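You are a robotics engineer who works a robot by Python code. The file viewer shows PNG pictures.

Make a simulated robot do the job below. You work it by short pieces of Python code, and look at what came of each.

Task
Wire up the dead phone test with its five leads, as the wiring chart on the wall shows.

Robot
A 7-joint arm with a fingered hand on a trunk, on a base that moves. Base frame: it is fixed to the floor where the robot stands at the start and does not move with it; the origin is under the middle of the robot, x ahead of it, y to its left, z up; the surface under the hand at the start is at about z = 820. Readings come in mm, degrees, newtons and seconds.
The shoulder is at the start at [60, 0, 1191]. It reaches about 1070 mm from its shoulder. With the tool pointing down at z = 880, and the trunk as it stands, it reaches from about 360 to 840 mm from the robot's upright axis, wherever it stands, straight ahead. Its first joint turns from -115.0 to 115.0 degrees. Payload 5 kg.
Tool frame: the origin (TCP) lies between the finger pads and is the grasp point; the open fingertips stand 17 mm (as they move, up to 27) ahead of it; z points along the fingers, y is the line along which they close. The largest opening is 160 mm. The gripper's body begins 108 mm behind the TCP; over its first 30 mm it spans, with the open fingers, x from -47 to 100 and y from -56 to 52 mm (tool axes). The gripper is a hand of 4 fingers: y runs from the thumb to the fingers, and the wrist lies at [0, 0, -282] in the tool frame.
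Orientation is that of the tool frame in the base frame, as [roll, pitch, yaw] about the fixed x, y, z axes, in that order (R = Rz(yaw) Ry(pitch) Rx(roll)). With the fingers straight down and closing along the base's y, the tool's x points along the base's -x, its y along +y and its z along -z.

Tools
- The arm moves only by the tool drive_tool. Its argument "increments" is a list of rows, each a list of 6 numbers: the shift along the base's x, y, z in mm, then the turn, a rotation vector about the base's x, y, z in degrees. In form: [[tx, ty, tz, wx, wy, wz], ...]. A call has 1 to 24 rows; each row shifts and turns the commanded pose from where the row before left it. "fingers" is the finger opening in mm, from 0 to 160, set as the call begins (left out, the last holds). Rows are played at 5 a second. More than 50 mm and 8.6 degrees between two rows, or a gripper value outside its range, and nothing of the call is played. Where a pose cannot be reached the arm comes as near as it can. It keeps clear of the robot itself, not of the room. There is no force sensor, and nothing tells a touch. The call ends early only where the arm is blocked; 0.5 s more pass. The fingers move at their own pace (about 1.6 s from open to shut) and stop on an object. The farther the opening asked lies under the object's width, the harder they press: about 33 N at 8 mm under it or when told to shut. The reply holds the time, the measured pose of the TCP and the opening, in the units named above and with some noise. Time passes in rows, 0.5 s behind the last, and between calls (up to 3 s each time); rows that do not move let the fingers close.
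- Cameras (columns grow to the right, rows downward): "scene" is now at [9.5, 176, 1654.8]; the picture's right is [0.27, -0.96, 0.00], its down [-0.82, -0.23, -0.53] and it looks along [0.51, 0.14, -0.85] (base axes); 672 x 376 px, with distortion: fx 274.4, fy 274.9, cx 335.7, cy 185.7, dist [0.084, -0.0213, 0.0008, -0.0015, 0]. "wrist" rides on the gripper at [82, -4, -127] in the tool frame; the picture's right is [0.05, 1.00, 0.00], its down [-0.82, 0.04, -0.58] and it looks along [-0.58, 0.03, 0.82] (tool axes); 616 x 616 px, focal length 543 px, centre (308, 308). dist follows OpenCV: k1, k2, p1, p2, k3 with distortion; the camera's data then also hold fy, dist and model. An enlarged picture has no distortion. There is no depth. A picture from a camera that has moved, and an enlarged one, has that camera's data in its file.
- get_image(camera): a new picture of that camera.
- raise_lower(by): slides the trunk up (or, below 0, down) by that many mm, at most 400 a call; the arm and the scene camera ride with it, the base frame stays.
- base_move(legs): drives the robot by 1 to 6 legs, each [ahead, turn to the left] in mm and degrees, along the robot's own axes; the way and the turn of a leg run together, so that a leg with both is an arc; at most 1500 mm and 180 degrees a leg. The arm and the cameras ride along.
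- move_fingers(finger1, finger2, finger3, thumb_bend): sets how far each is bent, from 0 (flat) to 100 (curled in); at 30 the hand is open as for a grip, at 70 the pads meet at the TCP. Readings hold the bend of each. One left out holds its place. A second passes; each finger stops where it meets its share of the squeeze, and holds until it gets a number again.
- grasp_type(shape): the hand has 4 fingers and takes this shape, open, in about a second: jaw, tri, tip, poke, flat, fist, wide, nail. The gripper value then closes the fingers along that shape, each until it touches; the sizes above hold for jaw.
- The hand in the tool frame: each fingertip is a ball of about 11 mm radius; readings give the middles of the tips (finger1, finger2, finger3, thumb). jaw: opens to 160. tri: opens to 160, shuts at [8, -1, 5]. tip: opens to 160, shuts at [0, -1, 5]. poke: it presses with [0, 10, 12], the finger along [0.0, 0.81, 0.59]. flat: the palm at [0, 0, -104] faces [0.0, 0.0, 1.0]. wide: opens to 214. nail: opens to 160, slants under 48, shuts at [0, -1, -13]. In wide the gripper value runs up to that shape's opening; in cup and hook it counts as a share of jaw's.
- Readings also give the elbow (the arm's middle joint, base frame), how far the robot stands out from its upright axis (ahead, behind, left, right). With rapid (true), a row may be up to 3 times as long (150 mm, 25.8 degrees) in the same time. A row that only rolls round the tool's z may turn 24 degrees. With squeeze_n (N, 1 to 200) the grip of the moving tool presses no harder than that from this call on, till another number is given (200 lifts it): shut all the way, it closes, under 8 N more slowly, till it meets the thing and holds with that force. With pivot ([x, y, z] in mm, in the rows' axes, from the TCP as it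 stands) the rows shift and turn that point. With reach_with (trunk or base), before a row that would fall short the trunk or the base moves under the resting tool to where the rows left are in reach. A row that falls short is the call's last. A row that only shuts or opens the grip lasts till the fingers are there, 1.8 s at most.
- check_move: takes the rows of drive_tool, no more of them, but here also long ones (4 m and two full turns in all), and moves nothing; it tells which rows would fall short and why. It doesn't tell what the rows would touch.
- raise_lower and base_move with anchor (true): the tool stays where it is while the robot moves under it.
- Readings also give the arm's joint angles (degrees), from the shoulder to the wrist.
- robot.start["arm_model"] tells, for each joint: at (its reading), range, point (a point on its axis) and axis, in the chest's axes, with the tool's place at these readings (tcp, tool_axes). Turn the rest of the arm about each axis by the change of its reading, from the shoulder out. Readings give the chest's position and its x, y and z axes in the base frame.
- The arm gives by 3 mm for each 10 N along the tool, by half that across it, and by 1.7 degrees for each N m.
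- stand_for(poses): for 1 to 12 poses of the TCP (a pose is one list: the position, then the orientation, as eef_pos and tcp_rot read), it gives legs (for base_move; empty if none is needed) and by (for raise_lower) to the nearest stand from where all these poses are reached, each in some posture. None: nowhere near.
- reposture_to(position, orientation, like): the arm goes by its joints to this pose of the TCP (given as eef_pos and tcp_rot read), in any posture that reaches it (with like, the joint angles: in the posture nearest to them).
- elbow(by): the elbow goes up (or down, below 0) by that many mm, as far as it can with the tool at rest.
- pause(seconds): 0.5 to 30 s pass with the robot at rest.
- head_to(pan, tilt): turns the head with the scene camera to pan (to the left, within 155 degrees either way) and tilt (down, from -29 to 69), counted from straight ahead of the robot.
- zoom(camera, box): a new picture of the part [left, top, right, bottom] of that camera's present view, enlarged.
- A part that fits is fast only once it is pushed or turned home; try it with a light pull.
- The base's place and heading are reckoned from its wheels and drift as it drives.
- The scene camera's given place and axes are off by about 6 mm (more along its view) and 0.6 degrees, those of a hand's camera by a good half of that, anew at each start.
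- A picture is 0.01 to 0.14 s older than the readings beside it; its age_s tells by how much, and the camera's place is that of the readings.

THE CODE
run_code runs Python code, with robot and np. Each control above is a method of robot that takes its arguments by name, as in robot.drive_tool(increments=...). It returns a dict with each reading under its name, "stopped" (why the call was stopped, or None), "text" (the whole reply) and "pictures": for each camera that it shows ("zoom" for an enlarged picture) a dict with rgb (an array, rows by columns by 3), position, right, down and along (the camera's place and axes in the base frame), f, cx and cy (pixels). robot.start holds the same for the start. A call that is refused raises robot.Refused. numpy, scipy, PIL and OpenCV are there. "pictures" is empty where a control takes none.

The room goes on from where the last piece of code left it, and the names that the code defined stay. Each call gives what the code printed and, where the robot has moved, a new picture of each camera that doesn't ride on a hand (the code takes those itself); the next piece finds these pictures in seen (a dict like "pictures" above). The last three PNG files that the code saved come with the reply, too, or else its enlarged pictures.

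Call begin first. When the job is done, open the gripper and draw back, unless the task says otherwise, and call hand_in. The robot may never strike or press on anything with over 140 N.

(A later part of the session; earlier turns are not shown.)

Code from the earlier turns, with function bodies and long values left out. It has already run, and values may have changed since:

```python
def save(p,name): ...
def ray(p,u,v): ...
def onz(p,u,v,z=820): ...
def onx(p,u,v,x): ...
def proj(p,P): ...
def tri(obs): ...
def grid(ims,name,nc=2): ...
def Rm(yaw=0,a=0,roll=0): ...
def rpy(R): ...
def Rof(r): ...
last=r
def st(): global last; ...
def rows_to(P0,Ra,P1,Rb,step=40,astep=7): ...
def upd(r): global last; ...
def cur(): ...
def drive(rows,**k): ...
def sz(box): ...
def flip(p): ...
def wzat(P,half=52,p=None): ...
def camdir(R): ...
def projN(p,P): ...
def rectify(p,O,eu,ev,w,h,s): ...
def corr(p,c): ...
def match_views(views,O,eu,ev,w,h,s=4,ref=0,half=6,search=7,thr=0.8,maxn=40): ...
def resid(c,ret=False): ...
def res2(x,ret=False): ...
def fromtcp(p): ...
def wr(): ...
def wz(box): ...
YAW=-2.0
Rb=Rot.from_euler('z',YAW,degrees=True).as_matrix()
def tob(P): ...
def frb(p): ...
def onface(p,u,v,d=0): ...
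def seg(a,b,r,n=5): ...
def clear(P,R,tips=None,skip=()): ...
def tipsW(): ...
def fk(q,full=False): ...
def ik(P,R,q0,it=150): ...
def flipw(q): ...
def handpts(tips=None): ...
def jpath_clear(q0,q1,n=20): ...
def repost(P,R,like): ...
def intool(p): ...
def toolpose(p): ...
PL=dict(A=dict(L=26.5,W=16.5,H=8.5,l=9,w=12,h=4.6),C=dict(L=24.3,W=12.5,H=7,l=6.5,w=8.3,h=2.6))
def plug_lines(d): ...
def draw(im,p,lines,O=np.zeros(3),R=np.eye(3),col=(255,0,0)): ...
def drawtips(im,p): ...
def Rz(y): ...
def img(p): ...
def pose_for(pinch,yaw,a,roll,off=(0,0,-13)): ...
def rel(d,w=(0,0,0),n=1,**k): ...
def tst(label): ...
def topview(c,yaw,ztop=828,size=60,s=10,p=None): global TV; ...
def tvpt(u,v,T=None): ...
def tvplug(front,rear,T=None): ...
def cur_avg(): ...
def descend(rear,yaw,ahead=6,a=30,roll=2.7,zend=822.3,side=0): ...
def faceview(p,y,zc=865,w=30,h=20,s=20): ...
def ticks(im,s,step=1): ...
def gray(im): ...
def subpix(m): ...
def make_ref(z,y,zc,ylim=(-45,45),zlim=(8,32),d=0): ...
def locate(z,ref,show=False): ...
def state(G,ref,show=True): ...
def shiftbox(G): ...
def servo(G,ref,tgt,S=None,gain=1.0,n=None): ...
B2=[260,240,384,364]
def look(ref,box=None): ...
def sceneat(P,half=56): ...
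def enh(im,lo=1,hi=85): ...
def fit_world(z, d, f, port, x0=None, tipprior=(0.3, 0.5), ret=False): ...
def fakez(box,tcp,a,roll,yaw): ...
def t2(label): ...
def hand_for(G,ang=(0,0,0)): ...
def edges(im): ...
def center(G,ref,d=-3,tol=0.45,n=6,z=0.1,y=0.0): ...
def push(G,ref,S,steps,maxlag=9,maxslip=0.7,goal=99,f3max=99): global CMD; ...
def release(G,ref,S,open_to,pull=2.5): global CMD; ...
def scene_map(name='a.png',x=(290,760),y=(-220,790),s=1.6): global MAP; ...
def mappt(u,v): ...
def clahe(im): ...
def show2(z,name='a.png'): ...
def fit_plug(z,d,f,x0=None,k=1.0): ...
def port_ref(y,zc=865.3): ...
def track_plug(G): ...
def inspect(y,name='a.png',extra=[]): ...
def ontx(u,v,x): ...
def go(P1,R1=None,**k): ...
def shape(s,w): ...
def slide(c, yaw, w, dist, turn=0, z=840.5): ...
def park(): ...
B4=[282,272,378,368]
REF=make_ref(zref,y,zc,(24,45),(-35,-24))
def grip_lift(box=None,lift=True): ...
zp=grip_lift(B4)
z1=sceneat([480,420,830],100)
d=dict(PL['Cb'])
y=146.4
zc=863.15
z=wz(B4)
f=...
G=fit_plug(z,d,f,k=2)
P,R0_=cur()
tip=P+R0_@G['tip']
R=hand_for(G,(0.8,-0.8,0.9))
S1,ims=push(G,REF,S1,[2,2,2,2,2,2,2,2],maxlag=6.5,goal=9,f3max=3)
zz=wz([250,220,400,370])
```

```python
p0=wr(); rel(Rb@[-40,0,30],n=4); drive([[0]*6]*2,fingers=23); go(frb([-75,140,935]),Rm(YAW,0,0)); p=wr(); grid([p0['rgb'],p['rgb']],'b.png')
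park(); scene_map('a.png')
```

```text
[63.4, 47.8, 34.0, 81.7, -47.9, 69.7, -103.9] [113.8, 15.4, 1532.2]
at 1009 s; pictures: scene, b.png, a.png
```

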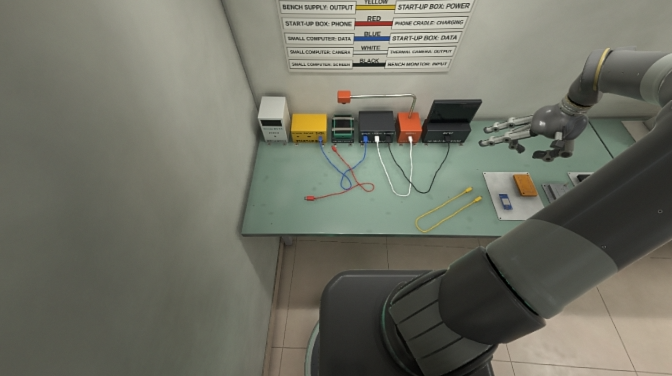

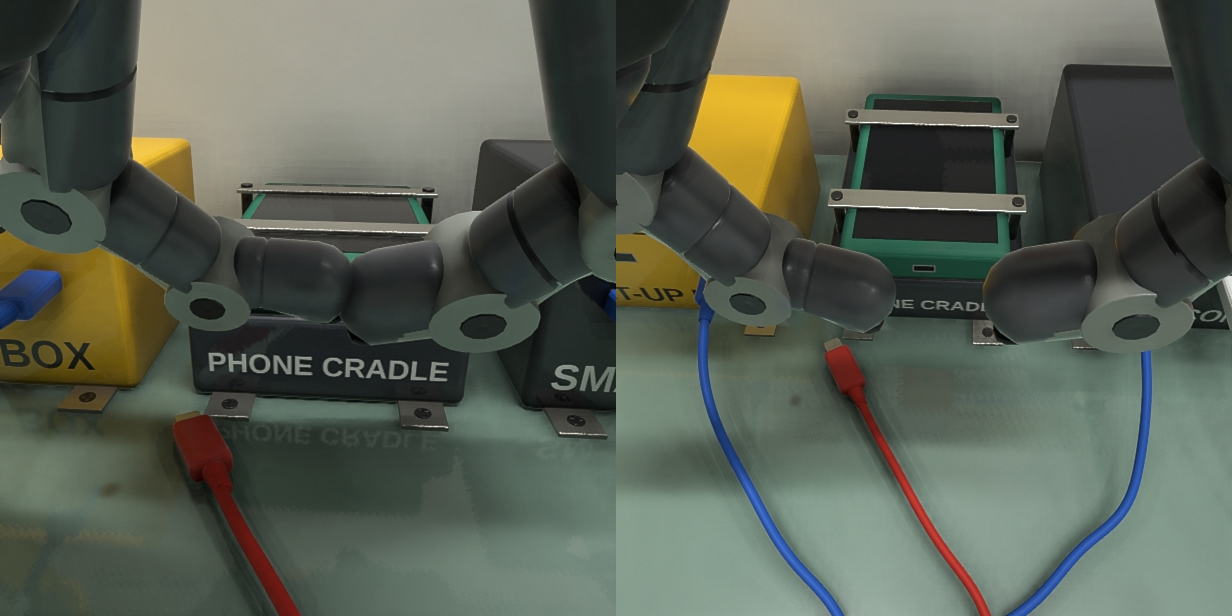

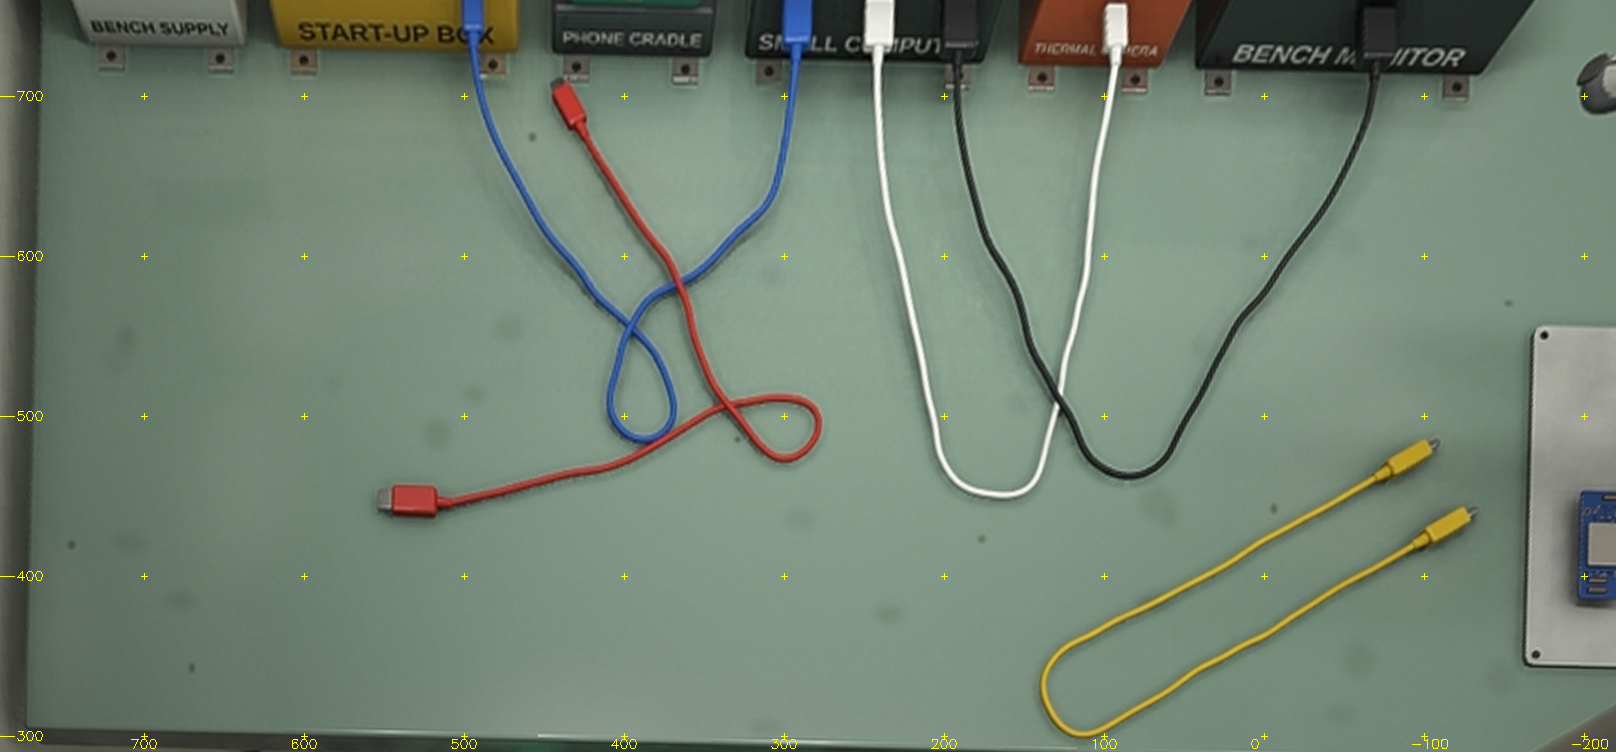

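```python
go([450,200,1060],Rm(20,0)); print(last['joint angles'])
go([450,470,1000],Rm(88,0)); print(last['joint angles'],last['elbow'])
c=np.array([440,531.]); yw=88
Q=c+(Rz(yw)@[25,0,0])[:2]
go([Q[0],Q[1],882],Rm(yw,0),fingers=27); print(last['joint angles'],last['elbow'])
p=wr(); im=topview(c,yw,829,60,10,p); grid([im,p['rgb']],'a.png',2)
```

```text
[47.6, 37.8, 49.0, 112.8, -54.2, 55.6, -102.4]
[18.3, 51.9, 52.8, 107.6, -70.3, 59.2, -132.1] [273.1, 209.3, 1514.6]
[3.0, 65.7, 44.4, 99.1, -78.2, 52.1, -118.0] [327.4, 283.8, 1427.0]
at 1015 s; pictures: scene, a.png
```

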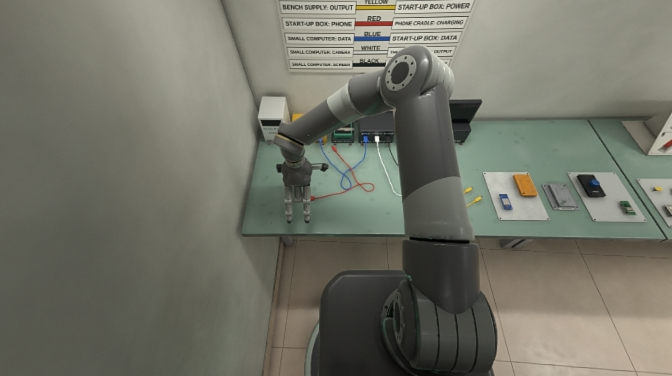

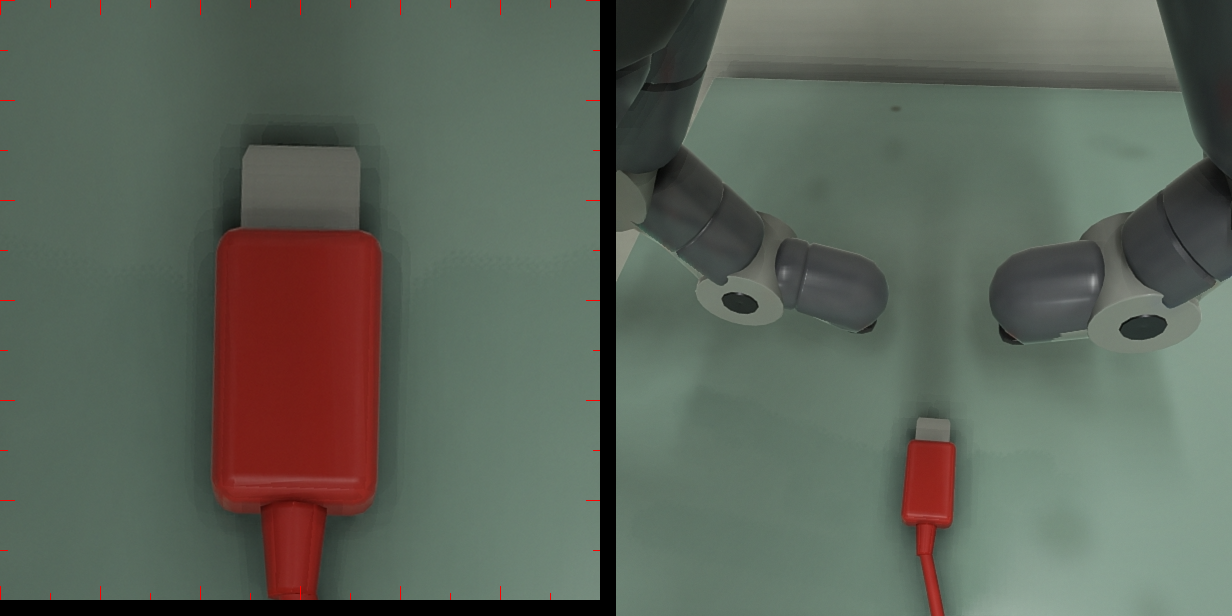

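```python
rear,yaw=tvplug((300,229),(294,494))
descend(rear,yaw,ahead=8.5,a=31,roll=3.2,zend=825.5,side=2)
p=wr(); grid([p['rgb'],wz([230,240,410,420])['rgb']],'a.png',2)
```

```text
rear [438.72 511.63 829.  ] yaw 86.7 len 26.5
cam [434.68 519.64 834.43] tcp [437.7 520.1 833.2]
down [439.7 519.5 825.3] rot err [-0.04 -0.25  0.2 ] [829.51 837.12 860.11 835.27] [32.2, 84.4, 52.1, 103.9, -73.6, 29.0, -135.7]
at 1020 s; pictures: scene, a.png
```

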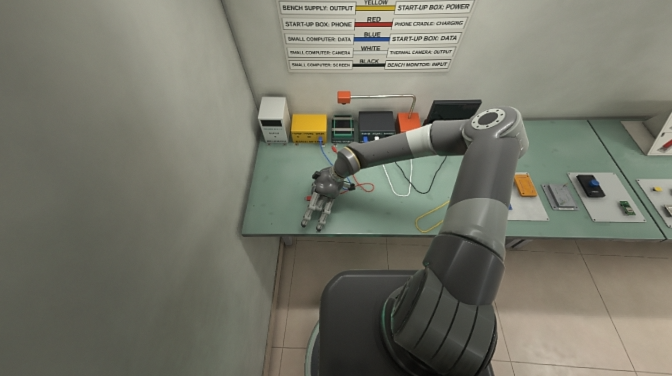

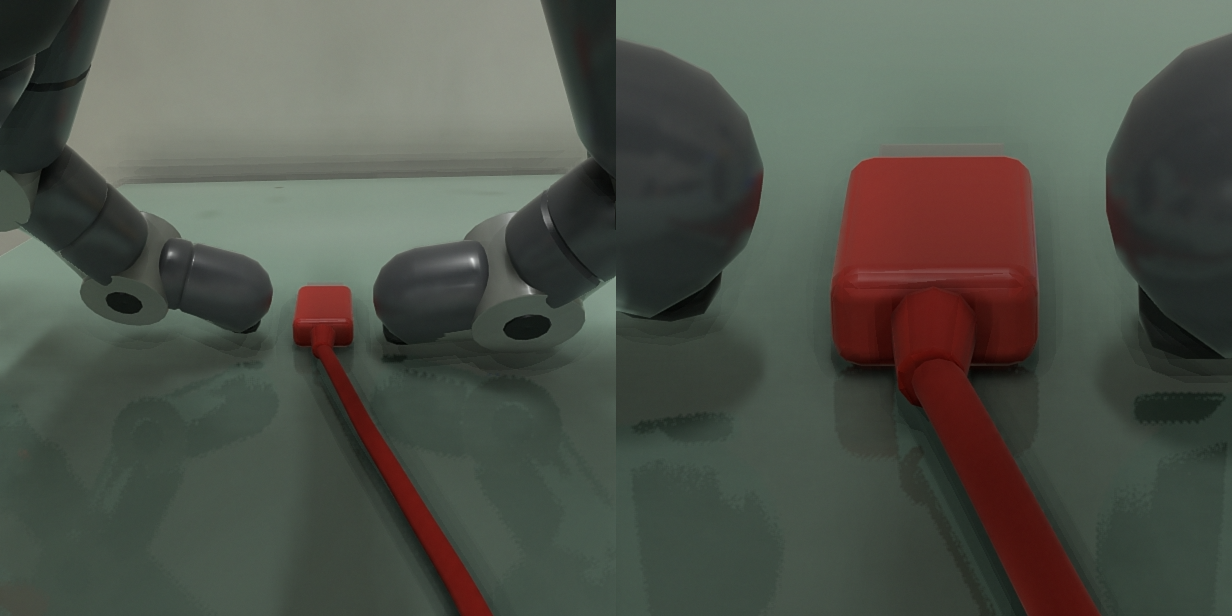

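```python
rel([0,0,-2.4],n=2); print(cur()[0],tipsW()[:,2])
zp=grip_lift(B2); show2(zp,'b.png')
```

```text
[439.7 519.3 823.4] [828.48 835.38 858.9  833.23]
6N 9.8 [436.6 519.1 824.6]
full 6.7 [438.3 520.4 825. ]
[[29.6, 125.5, -17.0], [0.0, 14.2, -12.3], [-30.3, 125.1, -14.6], [0.5, -18.0, -12.7]] [439.3 520.5 859.5]
at 1030 s; pictures: scene, a.png, b.png
```

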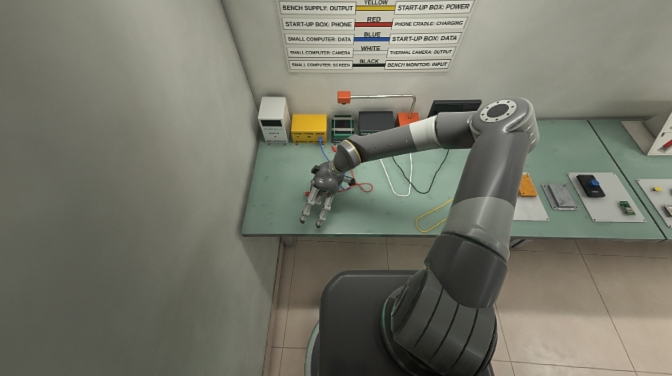

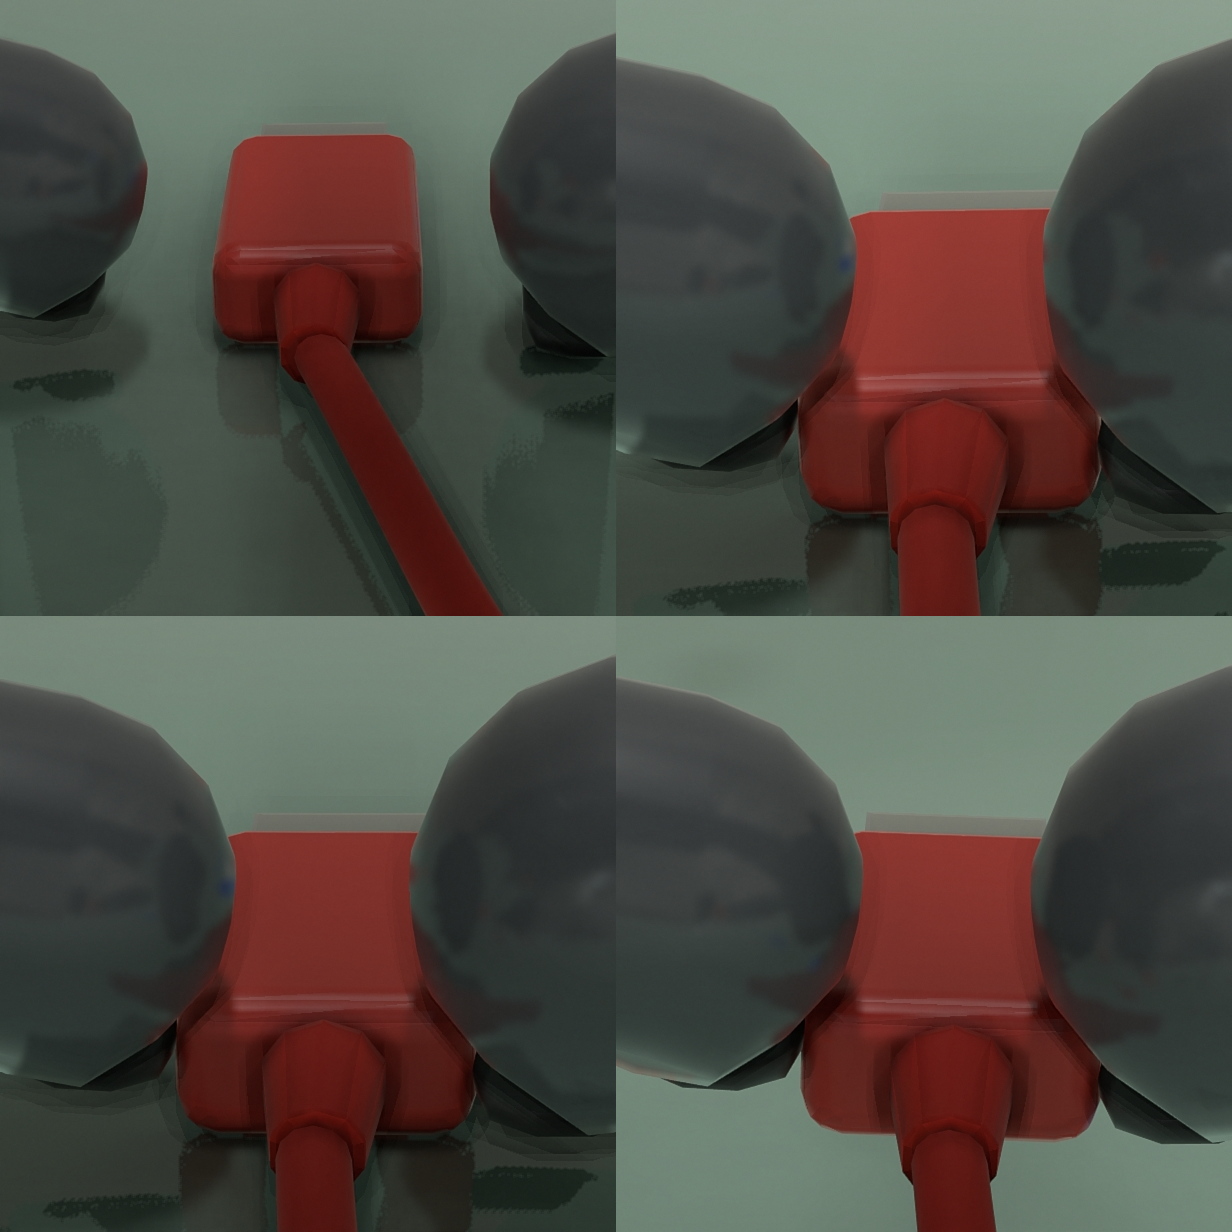

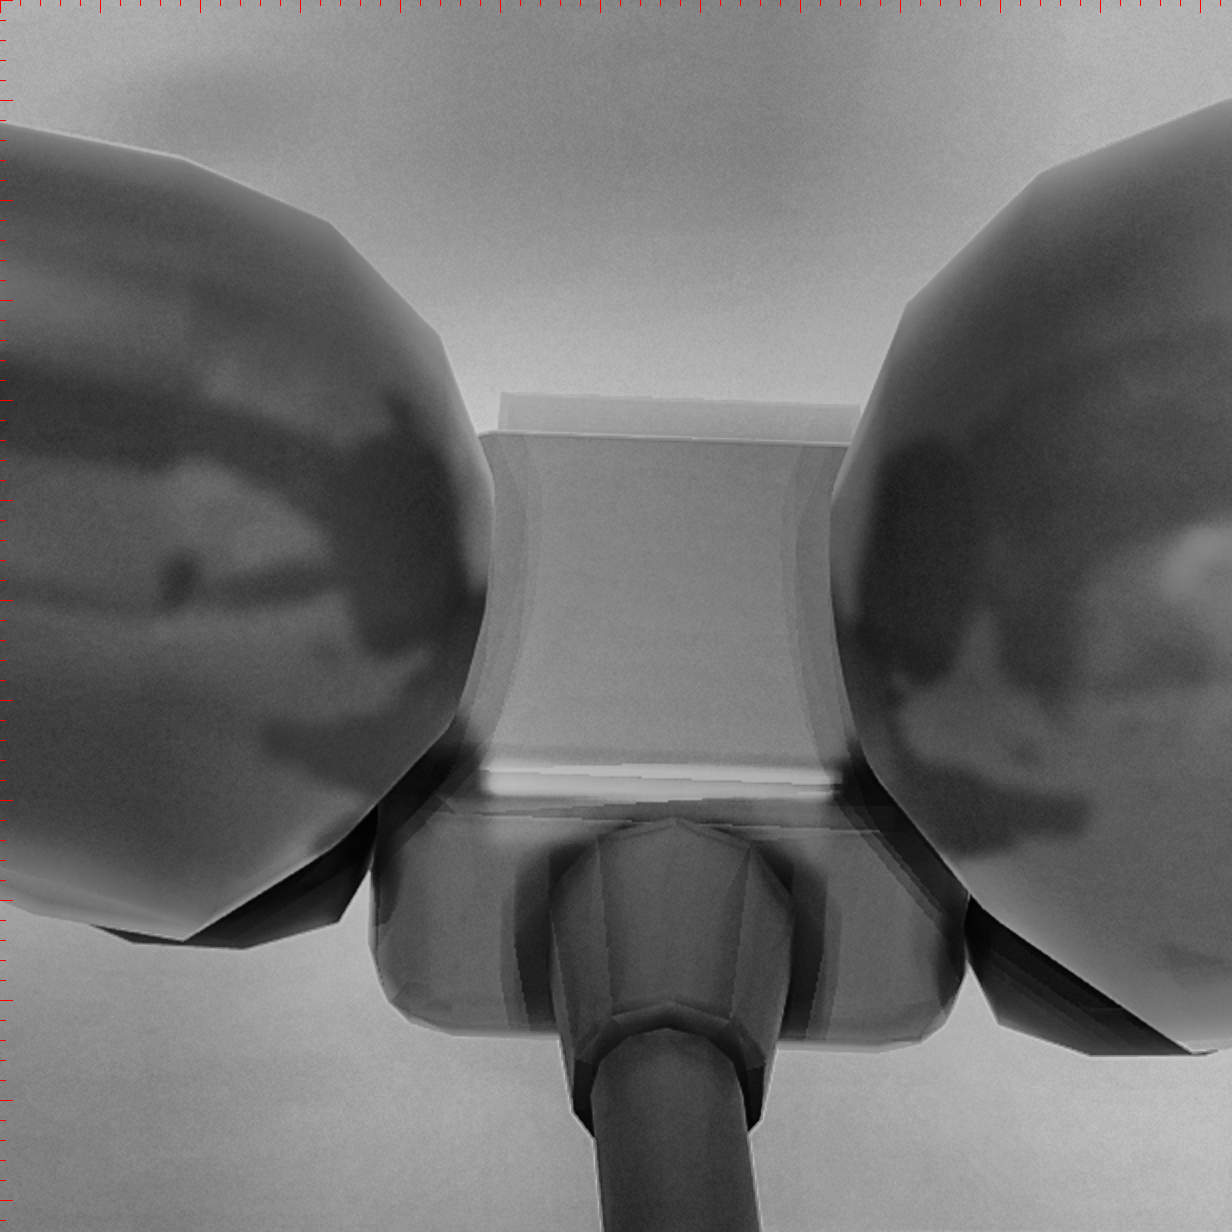

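```python
f=dict(tl=(501,392),tr=(860,405),front=[(500,430),(840,443)],left=[(369,900),(369,940)],right=[(967,960)],bottom=[(470,1038),(860,1053)],root=(672,910),end=(668,1090))
G=fit_plug(zp,PL['A'],f,k=2)
rel([0,0,-28],n=4); rel([0,0,-5],n=2); drive([[0]*6]*3,fingers=22)
P,_=cur(); Q=P+Rz(yaw)@[-3,0,0]; Q[2]=825.5
go(Q,Rm(yaw,26,1.8),skip=('table',),step=3,astep=2); print(cur()[0],tipsW()[:,2])
p=wr(); grid([p['rgb'],wz([230,240,410,420])['rgb']],'a.png',2)
```

```text
tip (fwd,left,up) [30.26 -2.37 -1.88] rear [-6.04 -2.42 -1.58] roll,pitch(down+),yaw [-0.38  0.47  0.08] res [-0.03  0.02  0.03  0.01 -0.01 -0.03  0.01 -0.    0.04 -0.   -0.01  0.01  0.01]
[440.3 517.1 825.8] [829.09 837.87 856.51 837.12]
at 1035 s; pictures: scene, a.png
```

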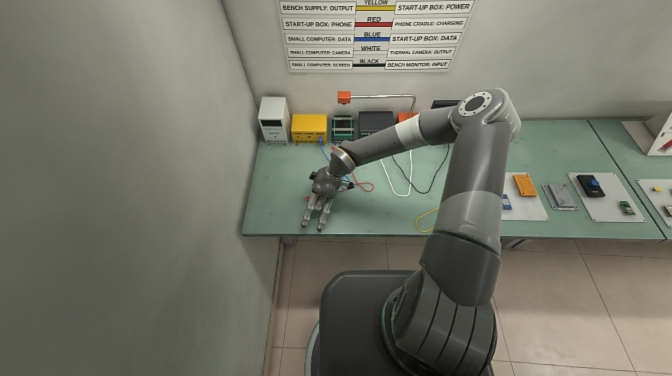

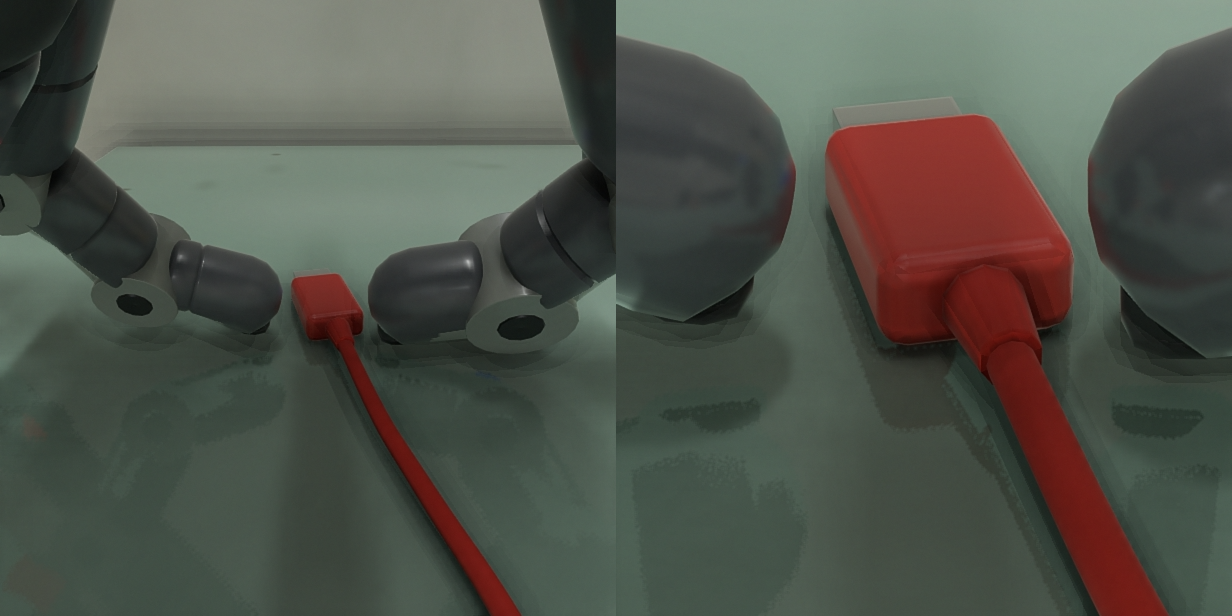

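```python
P,_=cur(); Q=P+Rz(yaw)@[2.0,-2.5,0]; yaw+=11
go(Q,Rm(yaw,26,1.8),skip=('table',),step=3,astep=3); i0=wz([230,240,410,420])['rgb']; print(cur()[0],tipsW()[:,2])
rel([0,0,-2.0],n=2); print(cur()[0],tipsW()[:,2],last['joint angles'])
grid([i0,wz([230,240,410,420])['rgb']],'a.png',2)
```

```text
[441.4 518.4 826.6] [829.82 838.73 857.41 837.9 ]
[440.9 518.9 824.1] [830.06 836.06 853.96 835.59] [27.6, 83.0, 52.1, 100.1, -72.5, 37.2, -147.9]
at 1037 s; pictures: scene, a.png
```

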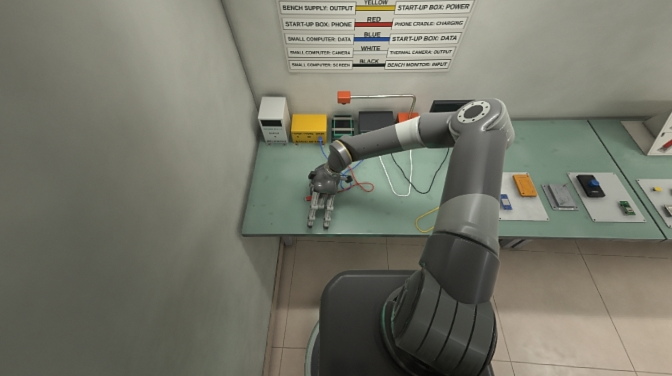

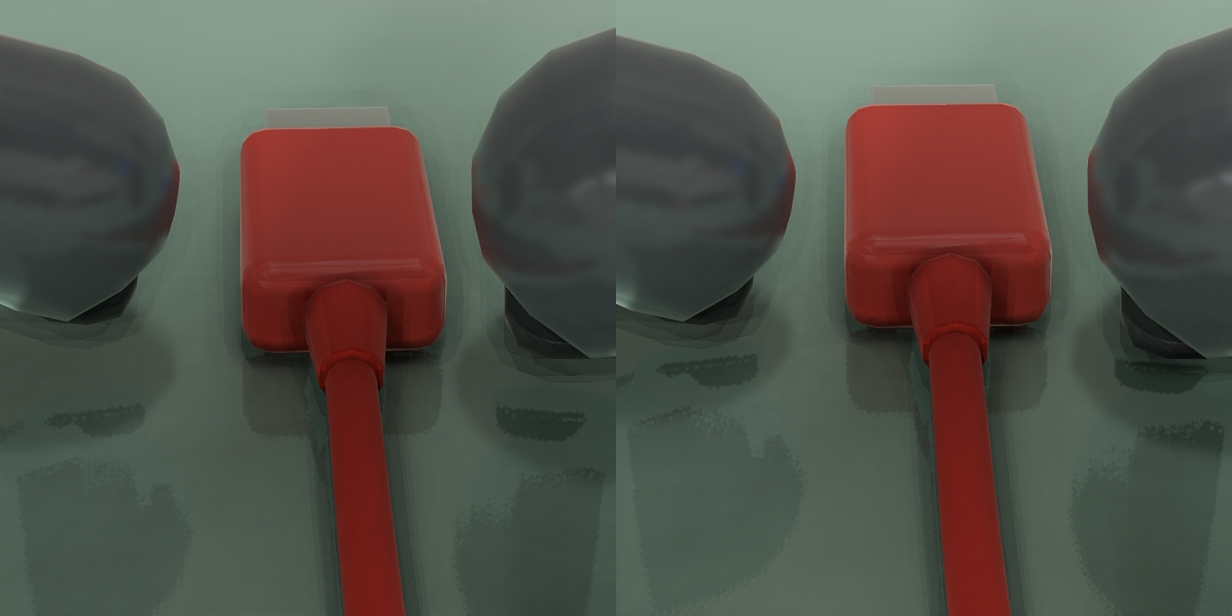

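```python
rel([0,0,-0.6]); zp=grip_lift(B2); show2(zp,'b.png')
```

```text
6N 9.0 [441.  518.6 823.9]
full 6.4 [440.1 516.7 824.7]
[[29.5, 126.8, -15.9], [0.3, 14.2, -10.7], [-30.7, 127.4, -16.8], [-0.3, -18.4, -12.8]] [441.2 519.4 858.8]
at 1047 s; pictures: scene, a.png, b.png
```

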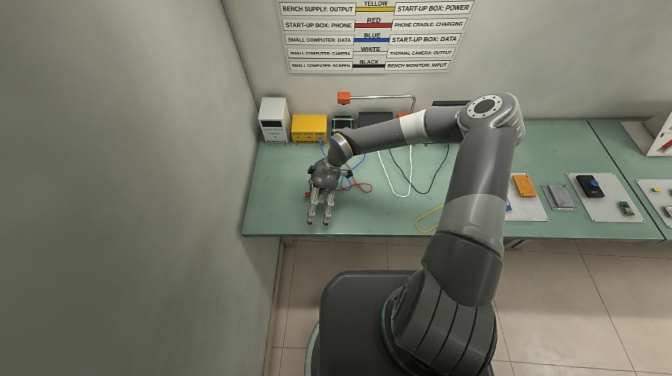

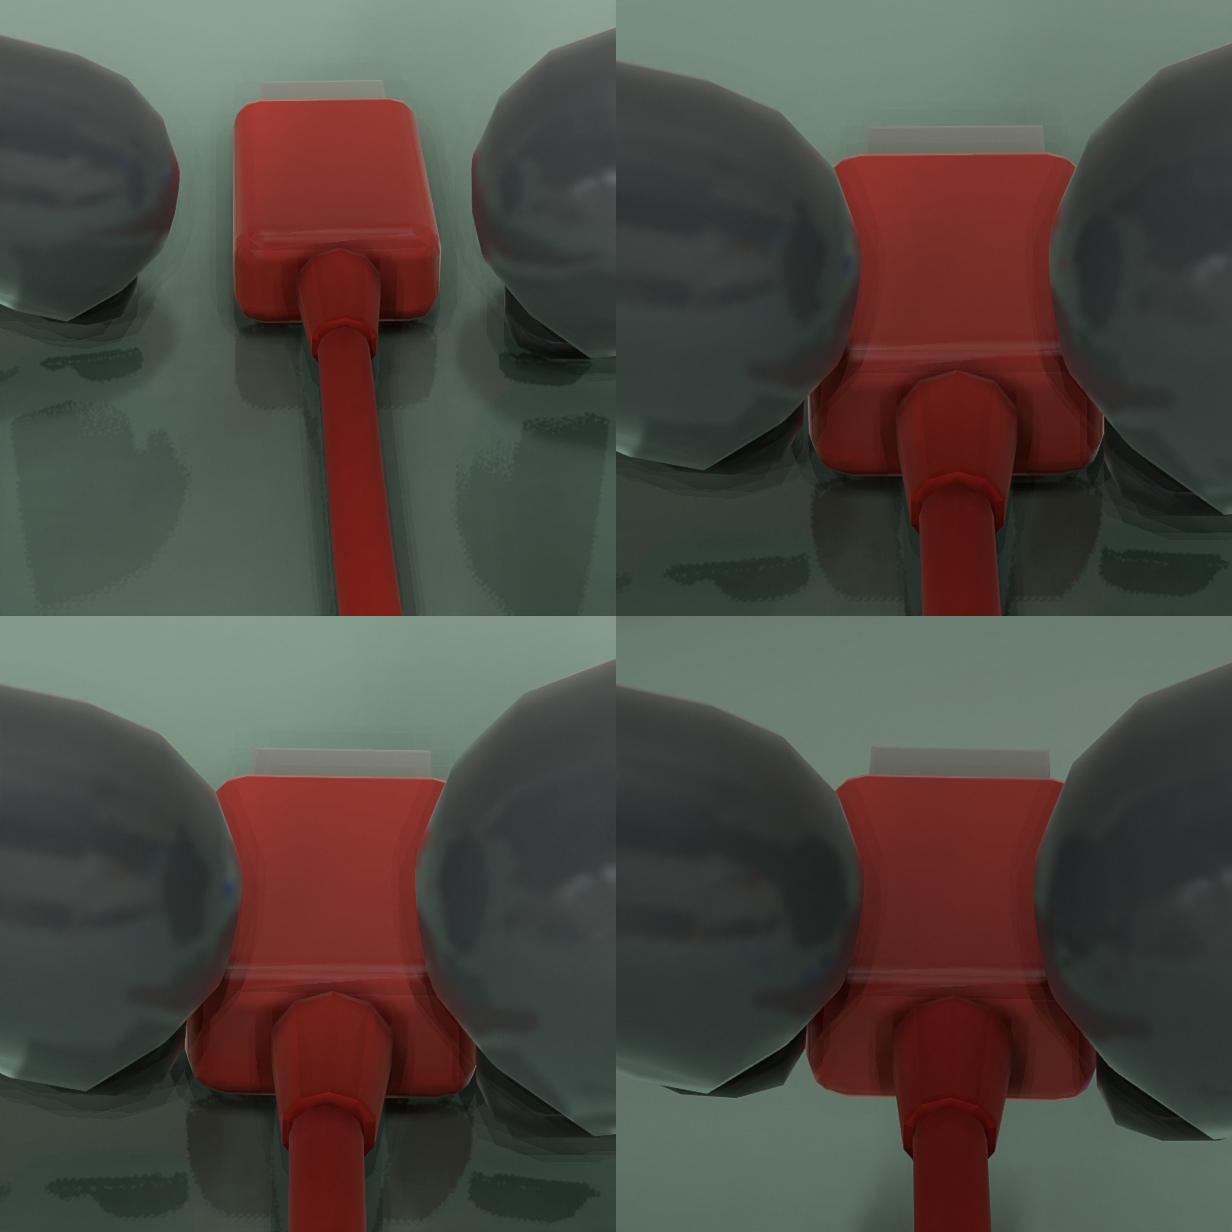

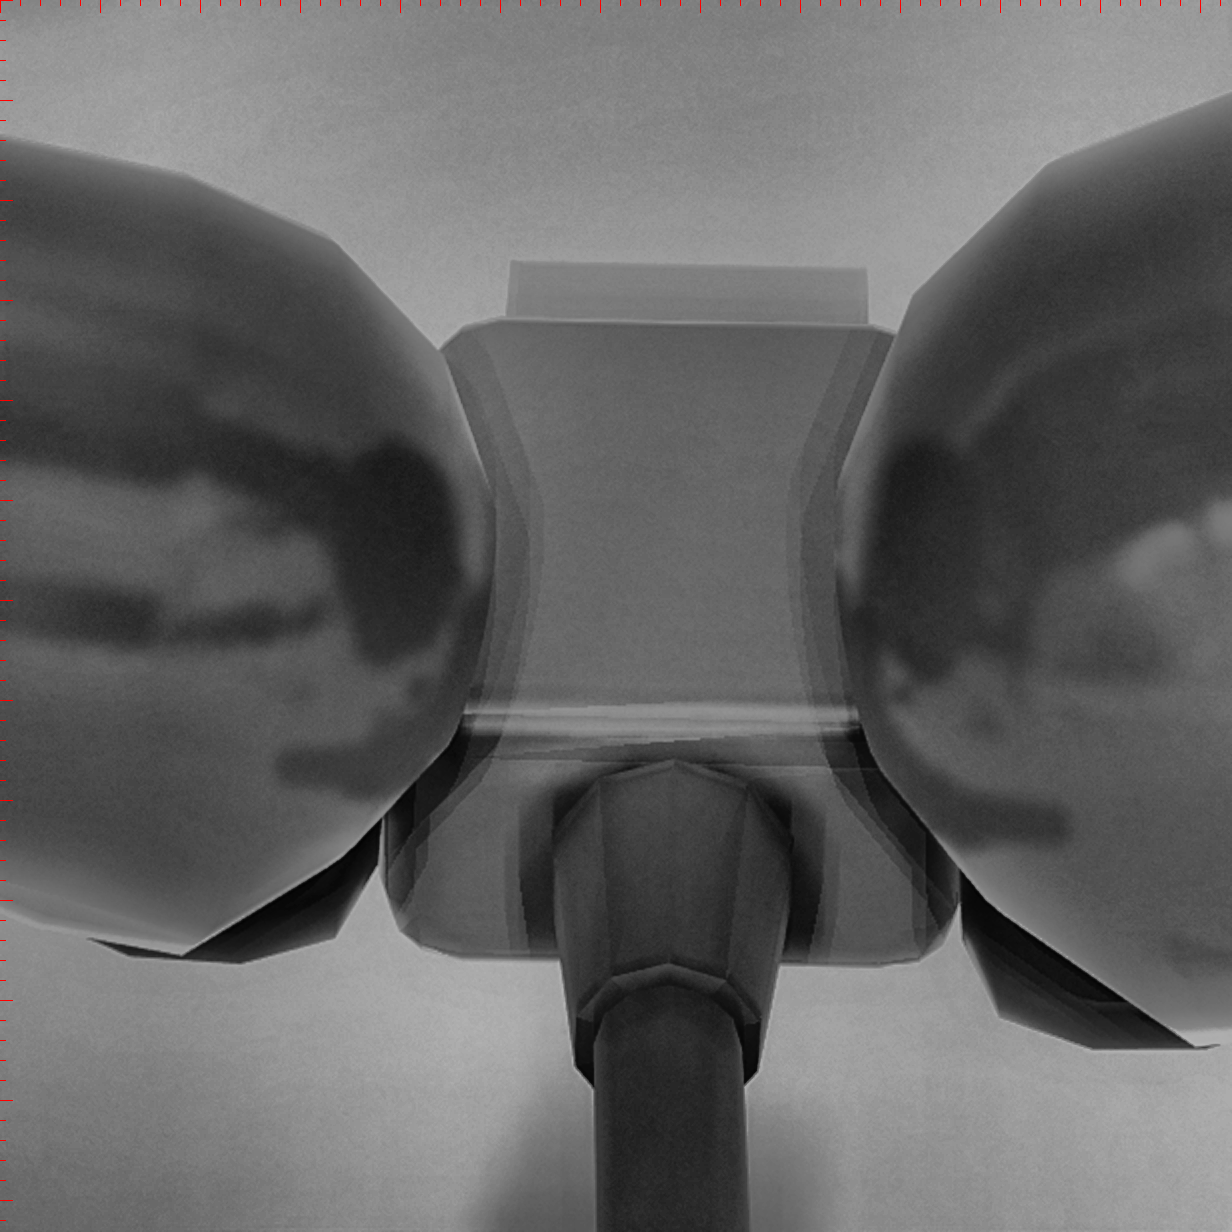

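```python
f=dict(tl=(511,260),tr=(867,268),front=[(510,316),(860,323)],left=[(382,830),(382,870)],right=[(961,890)],bottom=[(470,961),(860,968)],root=(672,845),end=(667,1050))
G=fit_plug(zp,PL['A'],f,k=2); G['box']=B2
upd(robot.pause(seconds=5)); print('creep',track_plug(G)[0])
go([460,480,960],Rm(75,25,1),step=25,astep=5); print(track_plug(G)[0])
go([520,420,1100],Rm(20,28,1),step=25,astep=5); print(track_plug(G)[0],last['joint angles'],last['elbow'])
z1=sceneat([520,420,900],120)
go([560,410,1250],Rm(0,40,1),step=20,astep=5); print(track_plug(G)[0],last['joint angles'],last['elbow'])
z2=sceneat([520,420,900],120); grid([z1['rgb'],z2['rgb']],'a.png')
```

```text
tip (fwd,left,up) [34.89 -2.52  1.47] rear [-1.25 -2.46 -1.87] roll,pitch(down+),yaw [-1.54 -5.28 -0.1 ] res [ 0.    0.02 -0.   -0.03  0.02  0.   -0.01  0.   -0.    0.03 -0.03  0.02 -0.01]
creep [ 0.   -0.    1.    0.   -0.    0.99]
[ 0.11 -0.07  0.91  0.09  0.07  0.85]
[ 0.1  -0.17  0.86  0.19  0.14  0.71] [25.7, 29.1, 44.5, 122.3, -67.3, 18.2, -46.9] [166.0, 211.3, 1626.0]
[ 0.11 -0.27  0.69  0.27  0.17  0.64] [21.3, 12.2, 42.7, 118.7, -63.0, 25.2, -31.3] [70.8, 266.9, 1669.7]
at 1059 s; pictures: scene, a.png
```

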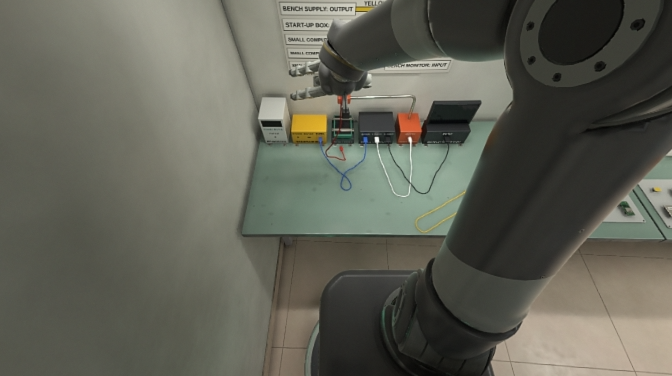

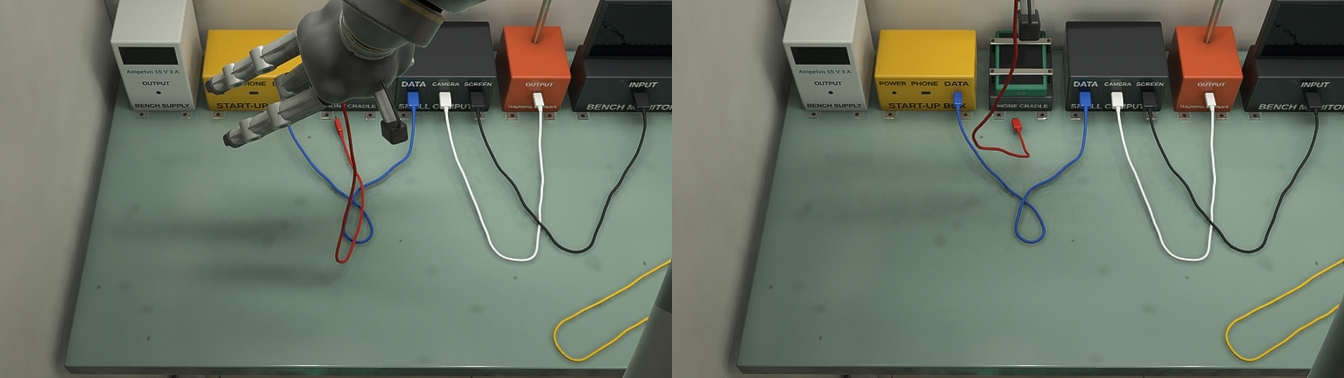

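```python
go([570,405,1350],Rm(0,48,1),step=12,astep=5); print(track_plug(G)[0],last['joint angles'],last['elbow'])
z1=sceneat([560,420,900],100)
go([570,405,1450],Rm(0,55,1),step=10,astep=5); print(track_plug(G)[0],last['joint angles'],last['elbow']); upd(robot.pause(seconds=1.5))
z2=sceneat([560,420,900],100); grid([z1['rgb'],z2['rgb']],'a.png')
```

```text
[ 0.17 -0.36  0.73  0.3   0.24  0.58] [27.1, 2.5, 45.6, 116.0, -48.1, 23.2, -44.5] [14.2, 286.6, 1683.6]
[ 0.19 -0.39  0.71  0.38  0.24  0.58] [30.7, -6.9, 45.6, 111.7, -28.6, 24.3, -61.9] [-38.5, 318.1, 1688.2]
at 1066 s; pictures: scene, a.png
```

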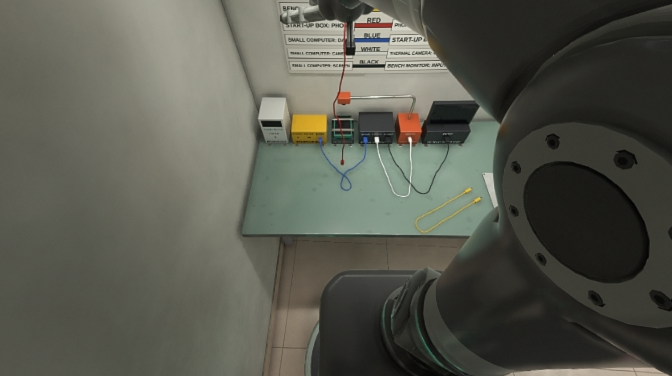

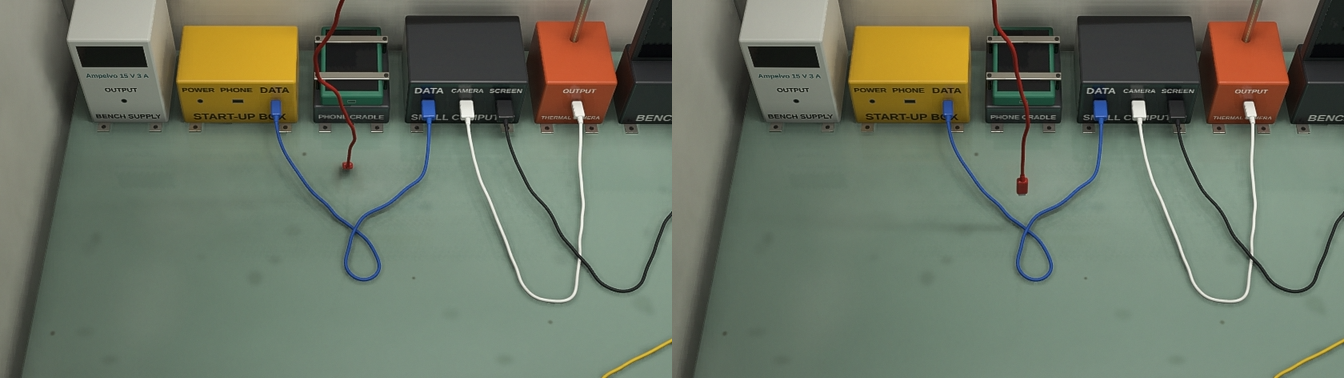

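```python
go([520,500,1455],Rm(15,55,1),step=10,astep=4); z0=sceneat([500,560,880],100)
go([460,615,1445],Rm(35,50,1),step=10,astep=4); upd(robot.pause(seconds=1.5)); print(track_plug(G)[0],last['joint angles'],last['elbow'])
z1=sceneat([480,580,880],100)
go([455,600,1385],Rm(35,48,1),step=8,astep=4); z2=sceneat([480,580,880],100)
go([420,530,1310],Rm(25,45,1),step=10,astep=4); z3=sceneat([480,580,880],100); print(track_plug(G)[0],last['joint angles'],last['elbow'])
grid([z0['rgb'],z1['rgb'],z2['rgb'],z3['rgb']],'a.png',2)
```

```text
[ 0.02 -0.57  0.59  0.63  0.45  0.52] [-6.1, -7.8, 24.7, 111.2, 7.9, 30.9, -112.4] [-56.8, 297.3, 1684.4]
[ 0.02 -0.68  0.46  0.72  0.51  0.51] [-3.2, -11.9, 24.4, 132.4, 10.9, 15.8, -103.9] [-81.9, 298.0, 1679.8]
at 1080 s; pictures: scene, a.png
```

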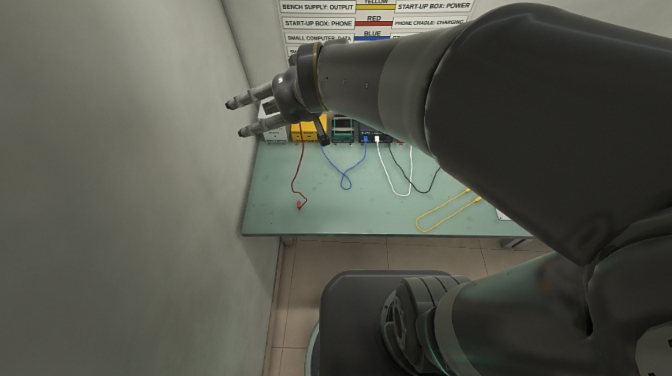

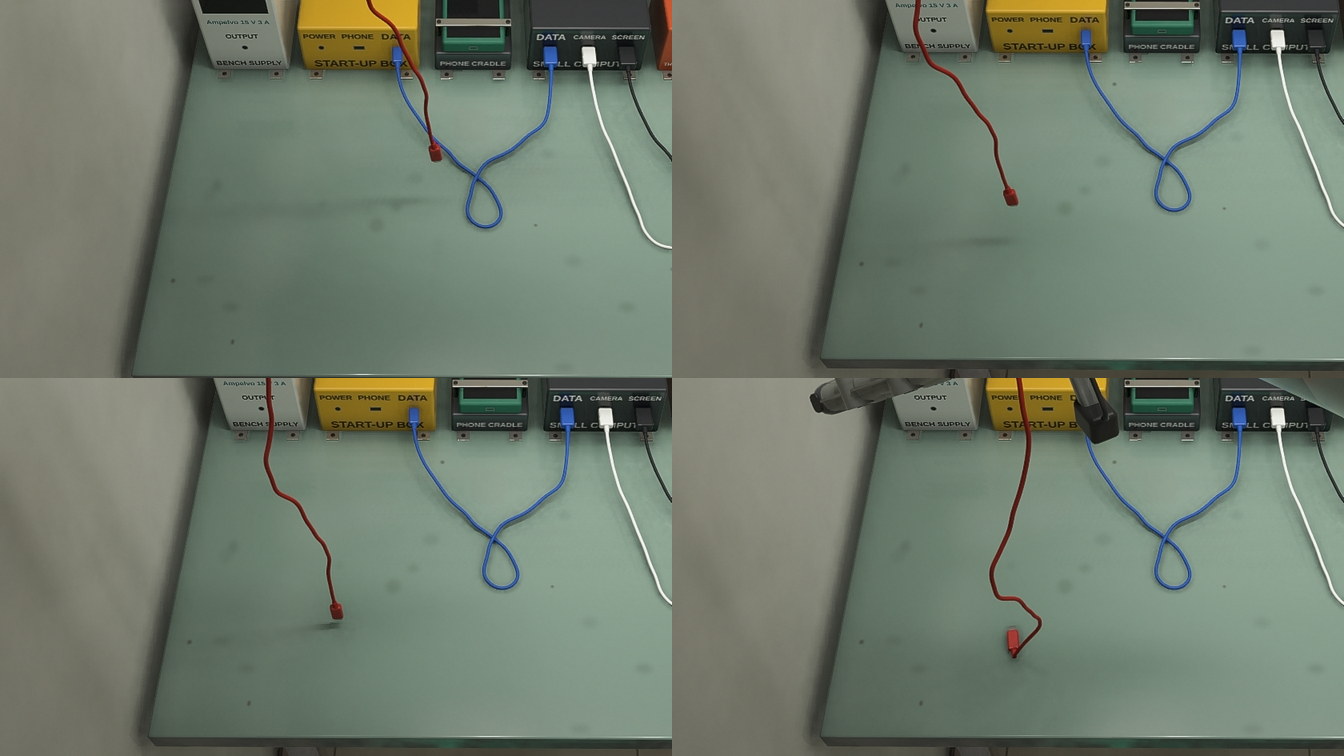

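```python
go([400,440,1180],Rm(10,36,1),step=20,astep=5); z0=sceneat([480,520,850],110)
go([480,440,1050],Rm(0,28,1),step=20,astep=5); z1=sceneat([480,520,850],110)
R=hand_for(G,(-1.0,-1.5,1.5)); y=292.0
go(frb([-120,y-15,940])-R@G['tip'],R,step=20,astep=5)
go(frb([-55,y,860])-R@G['tip'],R,step=20); z2=sceneat([480,520,850],110)
print(last['joint angles'],last['elbow'],track_plug(G)[0])
zport,zref=port_ref(y); z=wz(B2); show2(z,'b.png'); grid([z0['rgb'],z1['rgb'],z2['rgb']],'c.png',2)
```

```text
[-9.7, 66.9, 22.9, 85.0, -93.6, 30.0, -4.9] [326.0, 351.1, 1414.1] [-0.18 -1.02  0.29  1.39  0.63  0.6 ]
at 1091 s; pictures: scene, a.png, b.png, c.png
```

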